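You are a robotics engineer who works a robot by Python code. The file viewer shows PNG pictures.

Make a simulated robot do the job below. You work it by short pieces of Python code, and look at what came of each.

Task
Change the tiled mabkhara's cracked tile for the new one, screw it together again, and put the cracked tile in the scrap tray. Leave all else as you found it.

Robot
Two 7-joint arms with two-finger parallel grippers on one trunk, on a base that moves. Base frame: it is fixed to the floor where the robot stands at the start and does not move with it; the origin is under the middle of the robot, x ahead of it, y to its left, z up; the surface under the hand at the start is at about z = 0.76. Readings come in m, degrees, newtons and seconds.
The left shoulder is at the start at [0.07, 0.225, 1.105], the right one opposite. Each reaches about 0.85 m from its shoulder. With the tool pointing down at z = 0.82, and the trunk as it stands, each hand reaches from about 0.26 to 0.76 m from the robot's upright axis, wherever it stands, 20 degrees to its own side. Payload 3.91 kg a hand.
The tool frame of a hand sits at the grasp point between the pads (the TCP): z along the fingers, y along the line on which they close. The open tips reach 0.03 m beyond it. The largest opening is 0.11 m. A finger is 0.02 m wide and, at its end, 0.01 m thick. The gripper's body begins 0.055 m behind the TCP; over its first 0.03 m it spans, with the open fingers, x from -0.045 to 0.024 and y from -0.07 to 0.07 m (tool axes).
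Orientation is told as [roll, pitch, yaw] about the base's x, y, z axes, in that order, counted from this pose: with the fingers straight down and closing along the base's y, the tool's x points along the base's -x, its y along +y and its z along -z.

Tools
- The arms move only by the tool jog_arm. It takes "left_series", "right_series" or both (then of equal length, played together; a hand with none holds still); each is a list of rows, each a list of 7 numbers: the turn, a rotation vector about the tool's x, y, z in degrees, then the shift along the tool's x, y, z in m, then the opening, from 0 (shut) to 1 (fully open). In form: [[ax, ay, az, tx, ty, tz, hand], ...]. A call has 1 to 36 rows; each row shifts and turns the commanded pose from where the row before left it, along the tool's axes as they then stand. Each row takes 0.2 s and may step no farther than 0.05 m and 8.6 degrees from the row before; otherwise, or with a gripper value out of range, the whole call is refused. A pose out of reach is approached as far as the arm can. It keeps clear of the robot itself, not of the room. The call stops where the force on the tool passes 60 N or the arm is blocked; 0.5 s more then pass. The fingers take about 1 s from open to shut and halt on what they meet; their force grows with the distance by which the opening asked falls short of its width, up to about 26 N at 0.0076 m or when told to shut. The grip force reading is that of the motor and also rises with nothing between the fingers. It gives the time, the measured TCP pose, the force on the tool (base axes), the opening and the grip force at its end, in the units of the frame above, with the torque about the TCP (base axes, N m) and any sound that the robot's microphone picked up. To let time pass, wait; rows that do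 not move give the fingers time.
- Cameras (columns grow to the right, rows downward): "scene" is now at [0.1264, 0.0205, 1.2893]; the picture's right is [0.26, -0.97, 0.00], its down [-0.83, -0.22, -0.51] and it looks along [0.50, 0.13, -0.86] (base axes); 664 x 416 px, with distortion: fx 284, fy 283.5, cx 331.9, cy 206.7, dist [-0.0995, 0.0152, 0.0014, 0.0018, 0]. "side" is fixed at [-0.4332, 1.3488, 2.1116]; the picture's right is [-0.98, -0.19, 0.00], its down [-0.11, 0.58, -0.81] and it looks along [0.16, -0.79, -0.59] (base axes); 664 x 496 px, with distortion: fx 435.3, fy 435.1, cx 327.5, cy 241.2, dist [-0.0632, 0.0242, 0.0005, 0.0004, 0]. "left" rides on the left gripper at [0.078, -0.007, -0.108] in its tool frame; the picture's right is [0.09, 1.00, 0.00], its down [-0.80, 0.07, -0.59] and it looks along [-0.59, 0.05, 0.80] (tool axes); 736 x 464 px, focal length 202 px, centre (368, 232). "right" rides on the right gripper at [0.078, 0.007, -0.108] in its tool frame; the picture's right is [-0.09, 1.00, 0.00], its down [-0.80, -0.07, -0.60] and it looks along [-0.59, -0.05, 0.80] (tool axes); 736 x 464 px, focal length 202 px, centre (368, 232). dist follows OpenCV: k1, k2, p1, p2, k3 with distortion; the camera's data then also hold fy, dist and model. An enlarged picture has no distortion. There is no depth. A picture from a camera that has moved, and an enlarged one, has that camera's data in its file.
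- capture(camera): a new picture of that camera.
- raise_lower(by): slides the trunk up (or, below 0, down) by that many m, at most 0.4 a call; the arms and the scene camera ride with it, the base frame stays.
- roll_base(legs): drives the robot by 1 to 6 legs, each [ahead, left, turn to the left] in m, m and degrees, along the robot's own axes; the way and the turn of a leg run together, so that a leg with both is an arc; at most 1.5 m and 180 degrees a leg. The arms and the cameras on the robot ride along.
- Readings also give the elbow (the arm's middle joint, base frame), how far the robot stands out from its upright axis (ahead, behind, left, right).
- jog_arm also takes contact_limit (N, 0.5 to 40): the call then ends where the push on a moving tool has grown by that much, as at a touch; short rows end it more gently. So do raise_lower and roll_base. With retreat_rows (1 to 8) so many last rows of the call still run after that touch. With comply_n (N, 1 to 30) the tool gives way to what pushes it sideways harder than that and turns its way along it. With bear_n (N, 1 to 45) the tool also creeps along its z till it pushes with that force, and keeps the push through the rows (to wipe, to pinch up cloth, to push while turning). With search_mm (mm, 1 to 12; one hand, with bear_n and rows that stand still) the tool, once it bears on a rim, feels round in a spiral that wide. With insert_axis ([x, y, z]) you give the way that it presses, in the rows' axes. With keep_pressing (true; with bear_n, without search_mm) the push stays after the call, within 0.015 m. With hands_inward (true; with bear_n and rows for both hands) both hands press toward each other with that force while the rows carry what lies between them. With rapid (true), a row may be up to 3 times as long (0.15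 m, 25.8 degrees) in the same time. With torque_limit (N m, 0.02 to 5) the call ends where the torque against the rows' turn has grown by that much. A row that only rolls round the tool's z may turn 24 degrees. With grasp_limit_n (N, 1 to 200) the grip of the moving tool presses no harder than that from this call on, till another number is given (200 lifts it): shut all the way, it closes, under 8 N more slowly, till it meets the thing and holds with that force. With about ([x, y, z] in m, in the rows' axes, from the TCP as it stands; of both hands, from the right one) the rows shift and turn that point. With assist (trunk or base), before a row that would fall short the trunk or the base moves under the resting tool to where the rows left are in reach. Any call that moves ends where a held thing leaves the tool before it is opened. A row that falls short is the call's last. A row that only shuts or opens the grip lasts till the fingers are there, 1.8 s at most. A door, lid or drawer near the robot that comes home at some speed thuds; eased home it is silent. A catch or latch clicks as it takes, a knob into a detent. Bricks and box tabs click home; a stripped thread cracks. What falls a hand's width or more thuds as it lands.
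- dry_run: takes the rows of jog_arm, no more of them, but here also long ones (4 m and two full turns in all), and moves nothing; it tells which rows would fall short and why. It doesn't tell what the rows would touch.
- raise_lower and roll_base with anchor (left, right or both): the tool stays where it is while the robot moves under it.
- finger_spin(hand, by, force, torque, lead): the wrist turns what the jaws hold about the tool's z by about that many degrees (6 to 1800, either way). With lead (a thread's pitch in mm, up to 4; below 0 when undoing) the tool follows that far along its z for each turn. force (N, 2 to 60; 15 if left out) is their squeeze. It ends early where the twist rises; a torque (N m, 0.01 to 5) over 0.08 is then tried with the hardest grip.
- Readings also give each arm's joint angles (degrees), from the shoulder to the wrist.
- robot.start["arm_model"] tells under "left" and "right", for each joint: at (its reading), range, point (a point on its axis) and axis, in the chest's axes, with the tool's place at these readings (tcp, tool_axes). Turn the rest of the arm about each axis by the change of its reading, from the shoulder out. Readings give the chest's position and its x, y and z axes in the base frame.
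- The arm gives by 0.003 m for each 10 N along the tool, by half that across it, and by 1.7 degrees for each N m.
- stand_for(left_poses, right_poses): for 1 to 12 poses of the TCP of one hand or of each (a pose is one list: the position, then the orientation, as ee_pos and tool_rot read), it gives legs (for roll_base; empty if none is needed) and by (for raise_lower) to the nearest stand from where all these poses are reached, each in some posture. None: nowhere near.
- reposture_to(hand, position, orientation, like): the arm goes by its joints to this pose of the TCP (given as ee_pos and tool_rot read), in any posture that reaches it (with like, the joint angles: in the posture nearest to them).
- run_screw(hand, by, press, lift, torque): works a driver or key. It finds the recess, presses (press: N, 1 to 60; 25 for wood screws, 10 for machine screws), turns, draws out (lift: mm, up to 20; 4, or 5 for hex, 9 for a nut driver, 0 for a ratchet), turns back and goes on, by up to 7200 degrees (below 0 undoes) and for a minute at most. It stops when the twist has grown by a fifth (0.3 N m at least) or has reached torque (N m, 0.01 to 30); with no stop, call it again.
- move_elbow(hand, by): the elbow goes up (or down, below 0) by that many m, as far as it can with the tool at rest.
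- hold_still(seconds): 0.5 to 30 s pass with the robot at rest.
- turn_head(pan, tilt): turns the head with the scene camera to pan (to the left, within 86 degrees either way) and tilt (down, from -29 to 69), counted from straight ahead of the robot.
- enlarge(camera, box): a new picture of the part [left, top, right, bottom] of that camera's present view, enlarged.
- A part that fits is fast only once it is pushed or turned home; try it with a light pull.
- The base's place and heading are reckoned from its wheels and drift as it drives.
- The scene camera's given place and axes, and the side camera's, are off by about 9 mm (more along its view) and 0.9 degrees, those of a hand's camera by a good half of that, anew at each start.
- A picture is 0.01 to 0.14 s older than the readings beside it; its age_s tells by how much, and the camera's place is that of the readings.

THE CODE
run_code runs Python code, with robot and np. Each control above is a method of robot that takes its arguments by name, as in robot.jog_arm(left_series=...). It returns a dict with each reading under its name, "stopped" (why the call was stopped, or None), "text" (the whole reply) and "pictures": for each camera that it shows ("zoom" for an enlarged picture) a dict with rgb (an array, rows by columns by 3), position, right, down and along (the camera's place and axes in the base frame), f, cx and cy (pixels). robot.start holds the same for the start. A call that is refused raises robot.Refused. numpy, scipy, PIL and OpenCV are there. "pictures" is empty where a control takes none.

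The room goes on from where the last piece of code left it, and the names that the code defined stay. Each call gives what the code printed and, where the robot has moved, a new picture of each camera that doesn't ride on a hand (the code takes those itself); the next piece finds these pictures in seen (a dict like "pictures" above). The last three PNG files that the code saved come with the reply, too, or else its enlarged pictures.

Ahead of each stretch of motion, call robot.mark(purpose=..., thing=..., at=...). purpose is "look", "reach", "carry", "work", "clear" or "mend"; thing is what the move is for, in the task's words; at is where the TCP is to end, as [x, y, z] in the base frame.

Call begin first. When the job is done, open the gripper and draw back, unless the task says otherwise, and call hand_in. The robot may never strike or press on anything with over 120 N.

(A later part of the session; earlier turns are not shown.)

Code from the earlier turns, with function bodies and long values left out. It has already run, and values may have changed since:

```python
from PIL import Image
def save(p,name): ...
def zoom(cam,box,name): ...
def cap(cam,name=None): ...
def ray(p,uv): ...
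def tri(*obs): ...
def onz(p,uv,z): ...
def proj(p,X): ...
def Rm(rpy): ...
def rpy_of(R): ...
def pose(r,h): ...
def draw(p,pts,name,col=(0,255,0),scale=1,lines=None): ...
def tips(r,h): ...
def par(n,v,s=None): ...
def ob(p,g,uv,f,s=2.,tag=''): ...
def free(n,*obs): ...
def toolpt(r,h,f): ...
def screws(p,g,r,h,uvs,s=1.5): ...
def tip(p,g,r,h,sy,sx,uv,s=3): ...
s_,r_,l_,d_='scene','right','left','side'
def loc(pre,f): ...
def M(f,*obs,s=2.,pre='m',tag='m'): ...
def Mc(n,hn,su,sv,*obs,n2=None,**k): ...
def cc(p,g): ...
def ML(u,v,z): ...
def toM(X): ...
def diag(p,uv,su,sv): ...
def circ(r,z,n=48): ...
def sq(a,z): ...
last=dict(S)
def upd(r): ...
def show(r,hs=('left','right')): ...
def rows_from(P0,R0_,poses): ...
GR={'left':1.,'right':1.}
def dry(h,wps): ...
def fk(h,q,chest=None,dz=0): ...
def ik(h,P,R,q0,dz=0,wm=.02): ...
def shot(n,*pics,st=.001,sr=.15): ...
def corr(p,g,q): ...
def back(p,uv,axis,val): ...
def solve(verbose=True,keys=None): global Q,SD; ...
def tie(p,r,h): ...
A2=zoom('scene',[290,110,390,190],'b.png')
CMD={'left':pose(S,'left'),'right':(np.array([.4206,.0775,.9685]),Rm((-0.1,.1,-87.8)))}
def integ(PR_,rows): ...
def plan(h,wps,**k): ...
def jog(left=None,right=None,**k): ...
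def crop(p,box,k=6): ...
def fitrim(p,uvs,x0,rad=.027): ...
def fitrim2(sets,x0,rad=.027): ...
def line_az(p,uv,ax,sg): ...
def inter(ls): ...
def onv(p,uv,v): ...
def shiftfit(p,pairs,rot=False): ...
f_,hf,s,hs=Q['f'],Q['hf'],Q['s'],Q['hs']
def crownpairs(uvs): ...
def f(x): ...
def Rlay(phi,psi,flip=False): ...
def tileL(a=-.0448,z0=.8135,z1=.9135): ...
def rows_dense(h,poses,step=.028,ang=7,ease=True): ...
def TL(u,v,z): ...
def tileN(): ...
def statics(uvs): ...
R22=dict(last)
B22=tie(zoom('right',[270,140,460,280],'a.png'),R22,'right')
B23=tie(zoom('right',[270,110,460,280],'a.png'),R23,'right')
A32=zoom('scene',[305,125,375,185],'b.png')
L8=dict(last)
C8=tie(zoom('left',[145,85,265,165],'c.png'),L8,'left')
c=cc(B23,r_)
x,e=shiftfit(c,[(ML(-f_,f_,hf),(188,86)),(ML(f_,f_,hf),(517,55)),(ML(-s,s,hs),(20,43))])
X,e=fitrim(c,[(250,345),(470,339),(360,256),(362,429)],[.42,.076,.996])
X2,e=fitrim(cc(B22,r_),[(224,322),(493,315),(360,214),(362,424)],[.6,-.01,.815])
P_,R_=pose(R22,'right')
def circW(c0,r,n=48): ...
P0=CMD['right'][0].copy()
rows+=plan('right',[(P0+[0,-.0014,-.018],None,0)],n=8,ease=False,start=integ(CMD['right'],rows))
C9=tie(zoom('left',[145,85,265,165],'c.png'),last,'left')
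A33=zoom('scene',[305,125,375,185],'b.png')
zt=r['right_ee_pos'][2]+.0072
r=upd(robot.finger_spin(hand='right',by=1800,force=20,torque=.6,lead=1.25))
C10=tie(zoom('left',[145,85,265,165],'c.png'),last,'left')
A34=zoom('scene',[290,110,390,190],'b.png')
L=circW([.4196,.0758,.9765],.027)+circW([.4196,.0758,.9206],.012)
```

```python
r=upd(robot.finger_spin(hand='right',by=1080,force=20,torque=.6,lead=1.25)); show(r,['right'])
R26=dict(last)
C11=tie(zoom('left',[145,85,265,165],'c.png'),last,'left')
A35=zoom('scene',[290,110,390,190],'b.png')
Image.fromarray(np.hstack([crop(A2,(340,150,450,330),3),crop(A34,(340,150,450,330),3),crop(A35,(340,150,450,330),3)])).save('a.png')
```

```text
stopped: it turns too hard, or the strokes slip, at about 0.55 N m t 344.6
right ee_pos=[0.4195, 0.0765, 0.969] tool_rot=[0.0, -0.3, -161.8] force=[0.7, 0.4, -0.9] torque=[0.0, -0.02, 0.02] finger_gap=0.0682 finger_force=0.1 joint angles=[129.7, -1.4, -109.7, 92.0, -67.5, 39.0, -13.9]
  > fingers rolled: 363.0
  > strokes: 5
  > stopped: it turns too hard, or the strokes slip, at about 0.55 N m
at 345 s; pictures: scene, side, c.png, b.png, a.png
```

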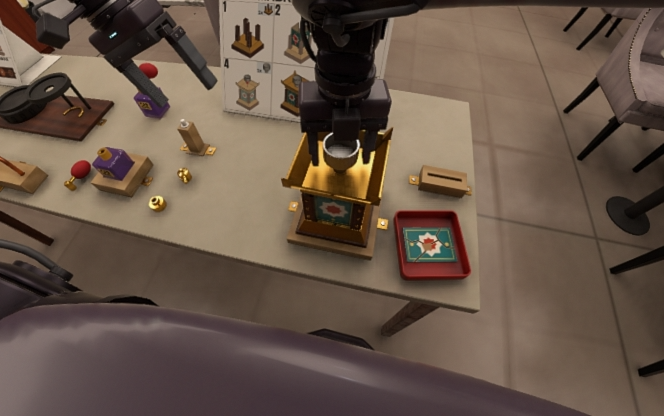

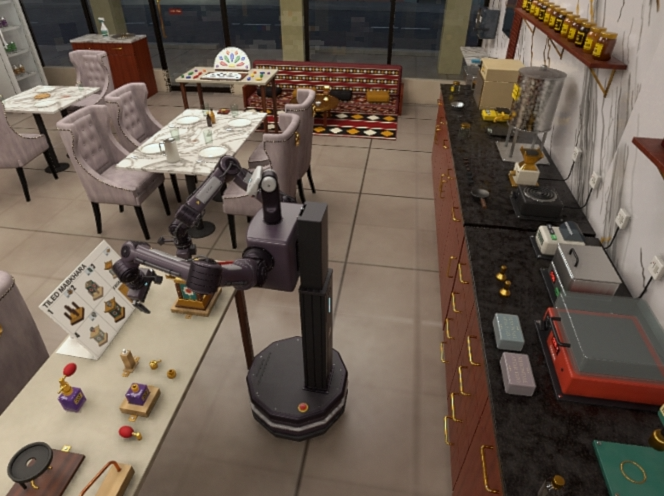

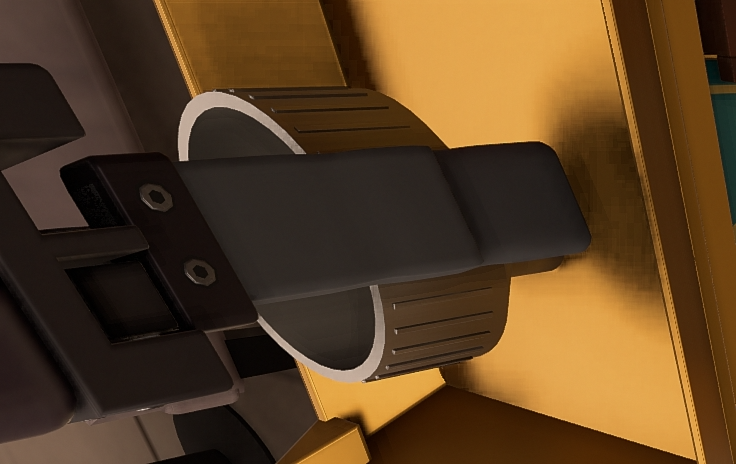

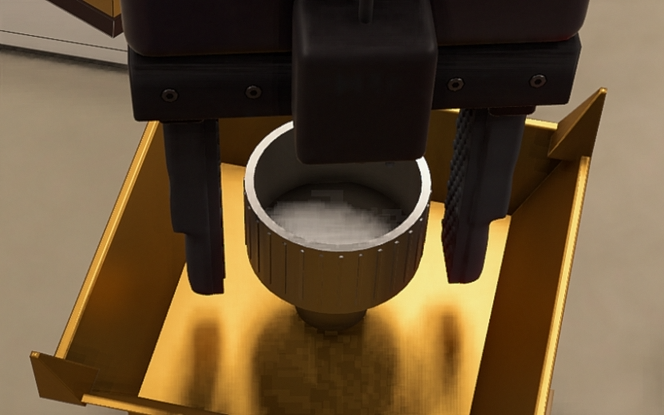

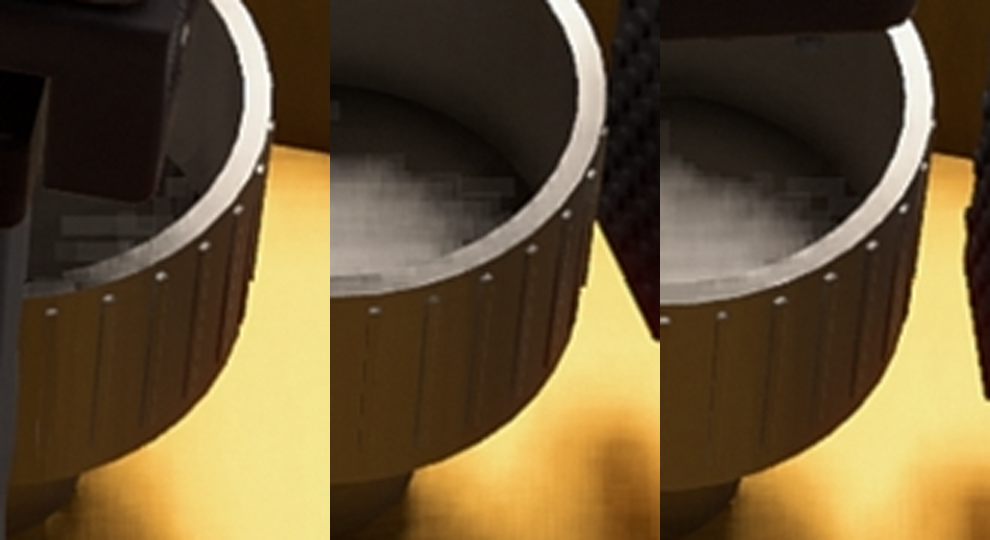

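```python
CMD['right']=pose(last,'right'); GR['right']=.62
robot.mark(purpose='clear',thing='screw cup of the mabkhara',at=[.42,-.12,1.08])
P0=CMD['right'][0].copy()
r=jog(right=plan('right',[(P0+[0,0,.045],None,.7),(P0+[0,-.03,.09],None,.85),((.42,-.12,1.08),None,1.)],step=.025))
A36=zoom('scene',[270,105,490,290],'a.png')
A37=zoom('scene',[275,105,400,245],'b.png')
C12=tie(zoom('left',[130,35,360,200],'c.png'),last,'left')
```

```text
stopped: None t 348.0
right ee_pos=[0.4188, -0.122, 1.0795] tool_rot=[-0.1, -0.1, -161.8] force=[-0.2, -0.7, 0.8] torque=[-0.03, 0.0, -0.05] finger_gap=0.1081 finger_force=0.1 joint angles=[153.3, 26.3, -123.5, 107.8, -73.9, 52.0, -36.2]
  > right joints allow a turn about the tool's z of: [210.0, -150.0]
  meas-cmd right [-1.2 -2.  -0.5]
at 348 s; pictures: scene, side, a.png, b.png, c.png
```

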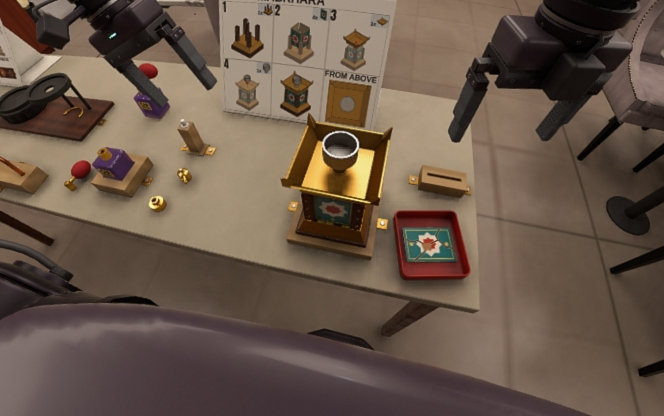

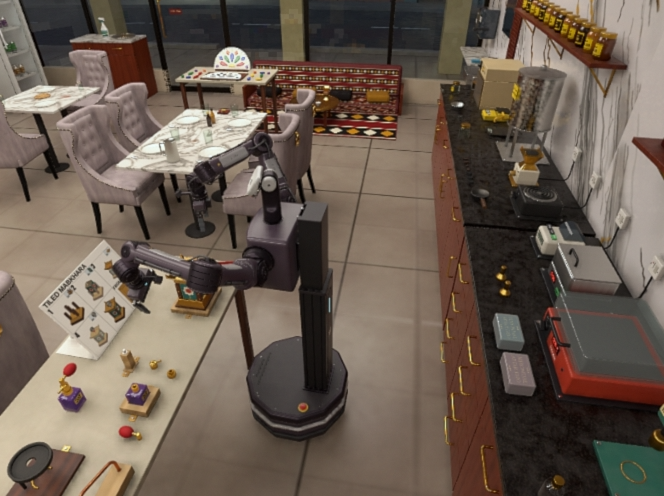

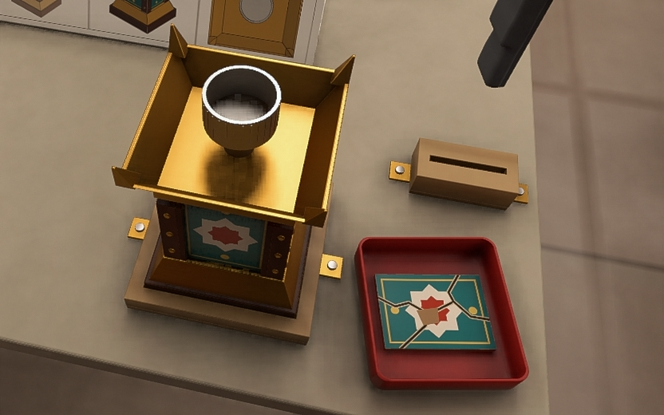

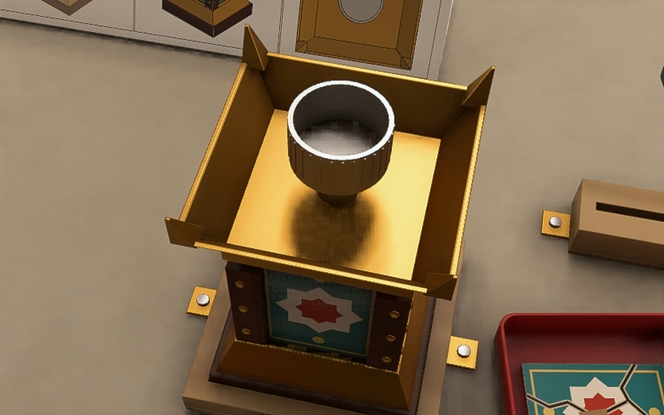

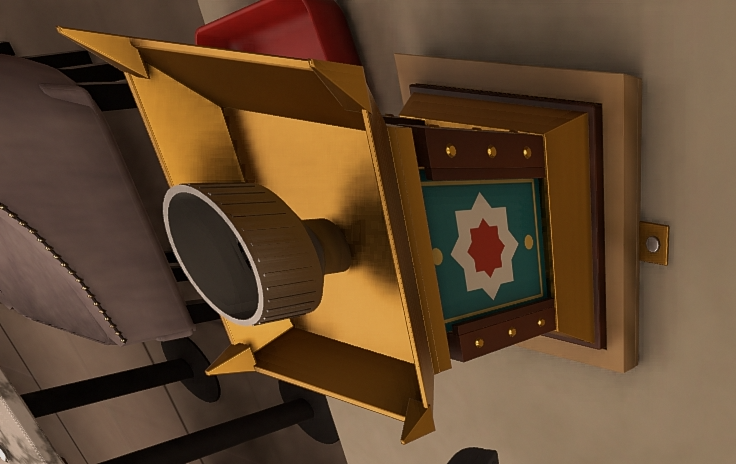

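Request:
hand_in()

```text
Handed in.
```

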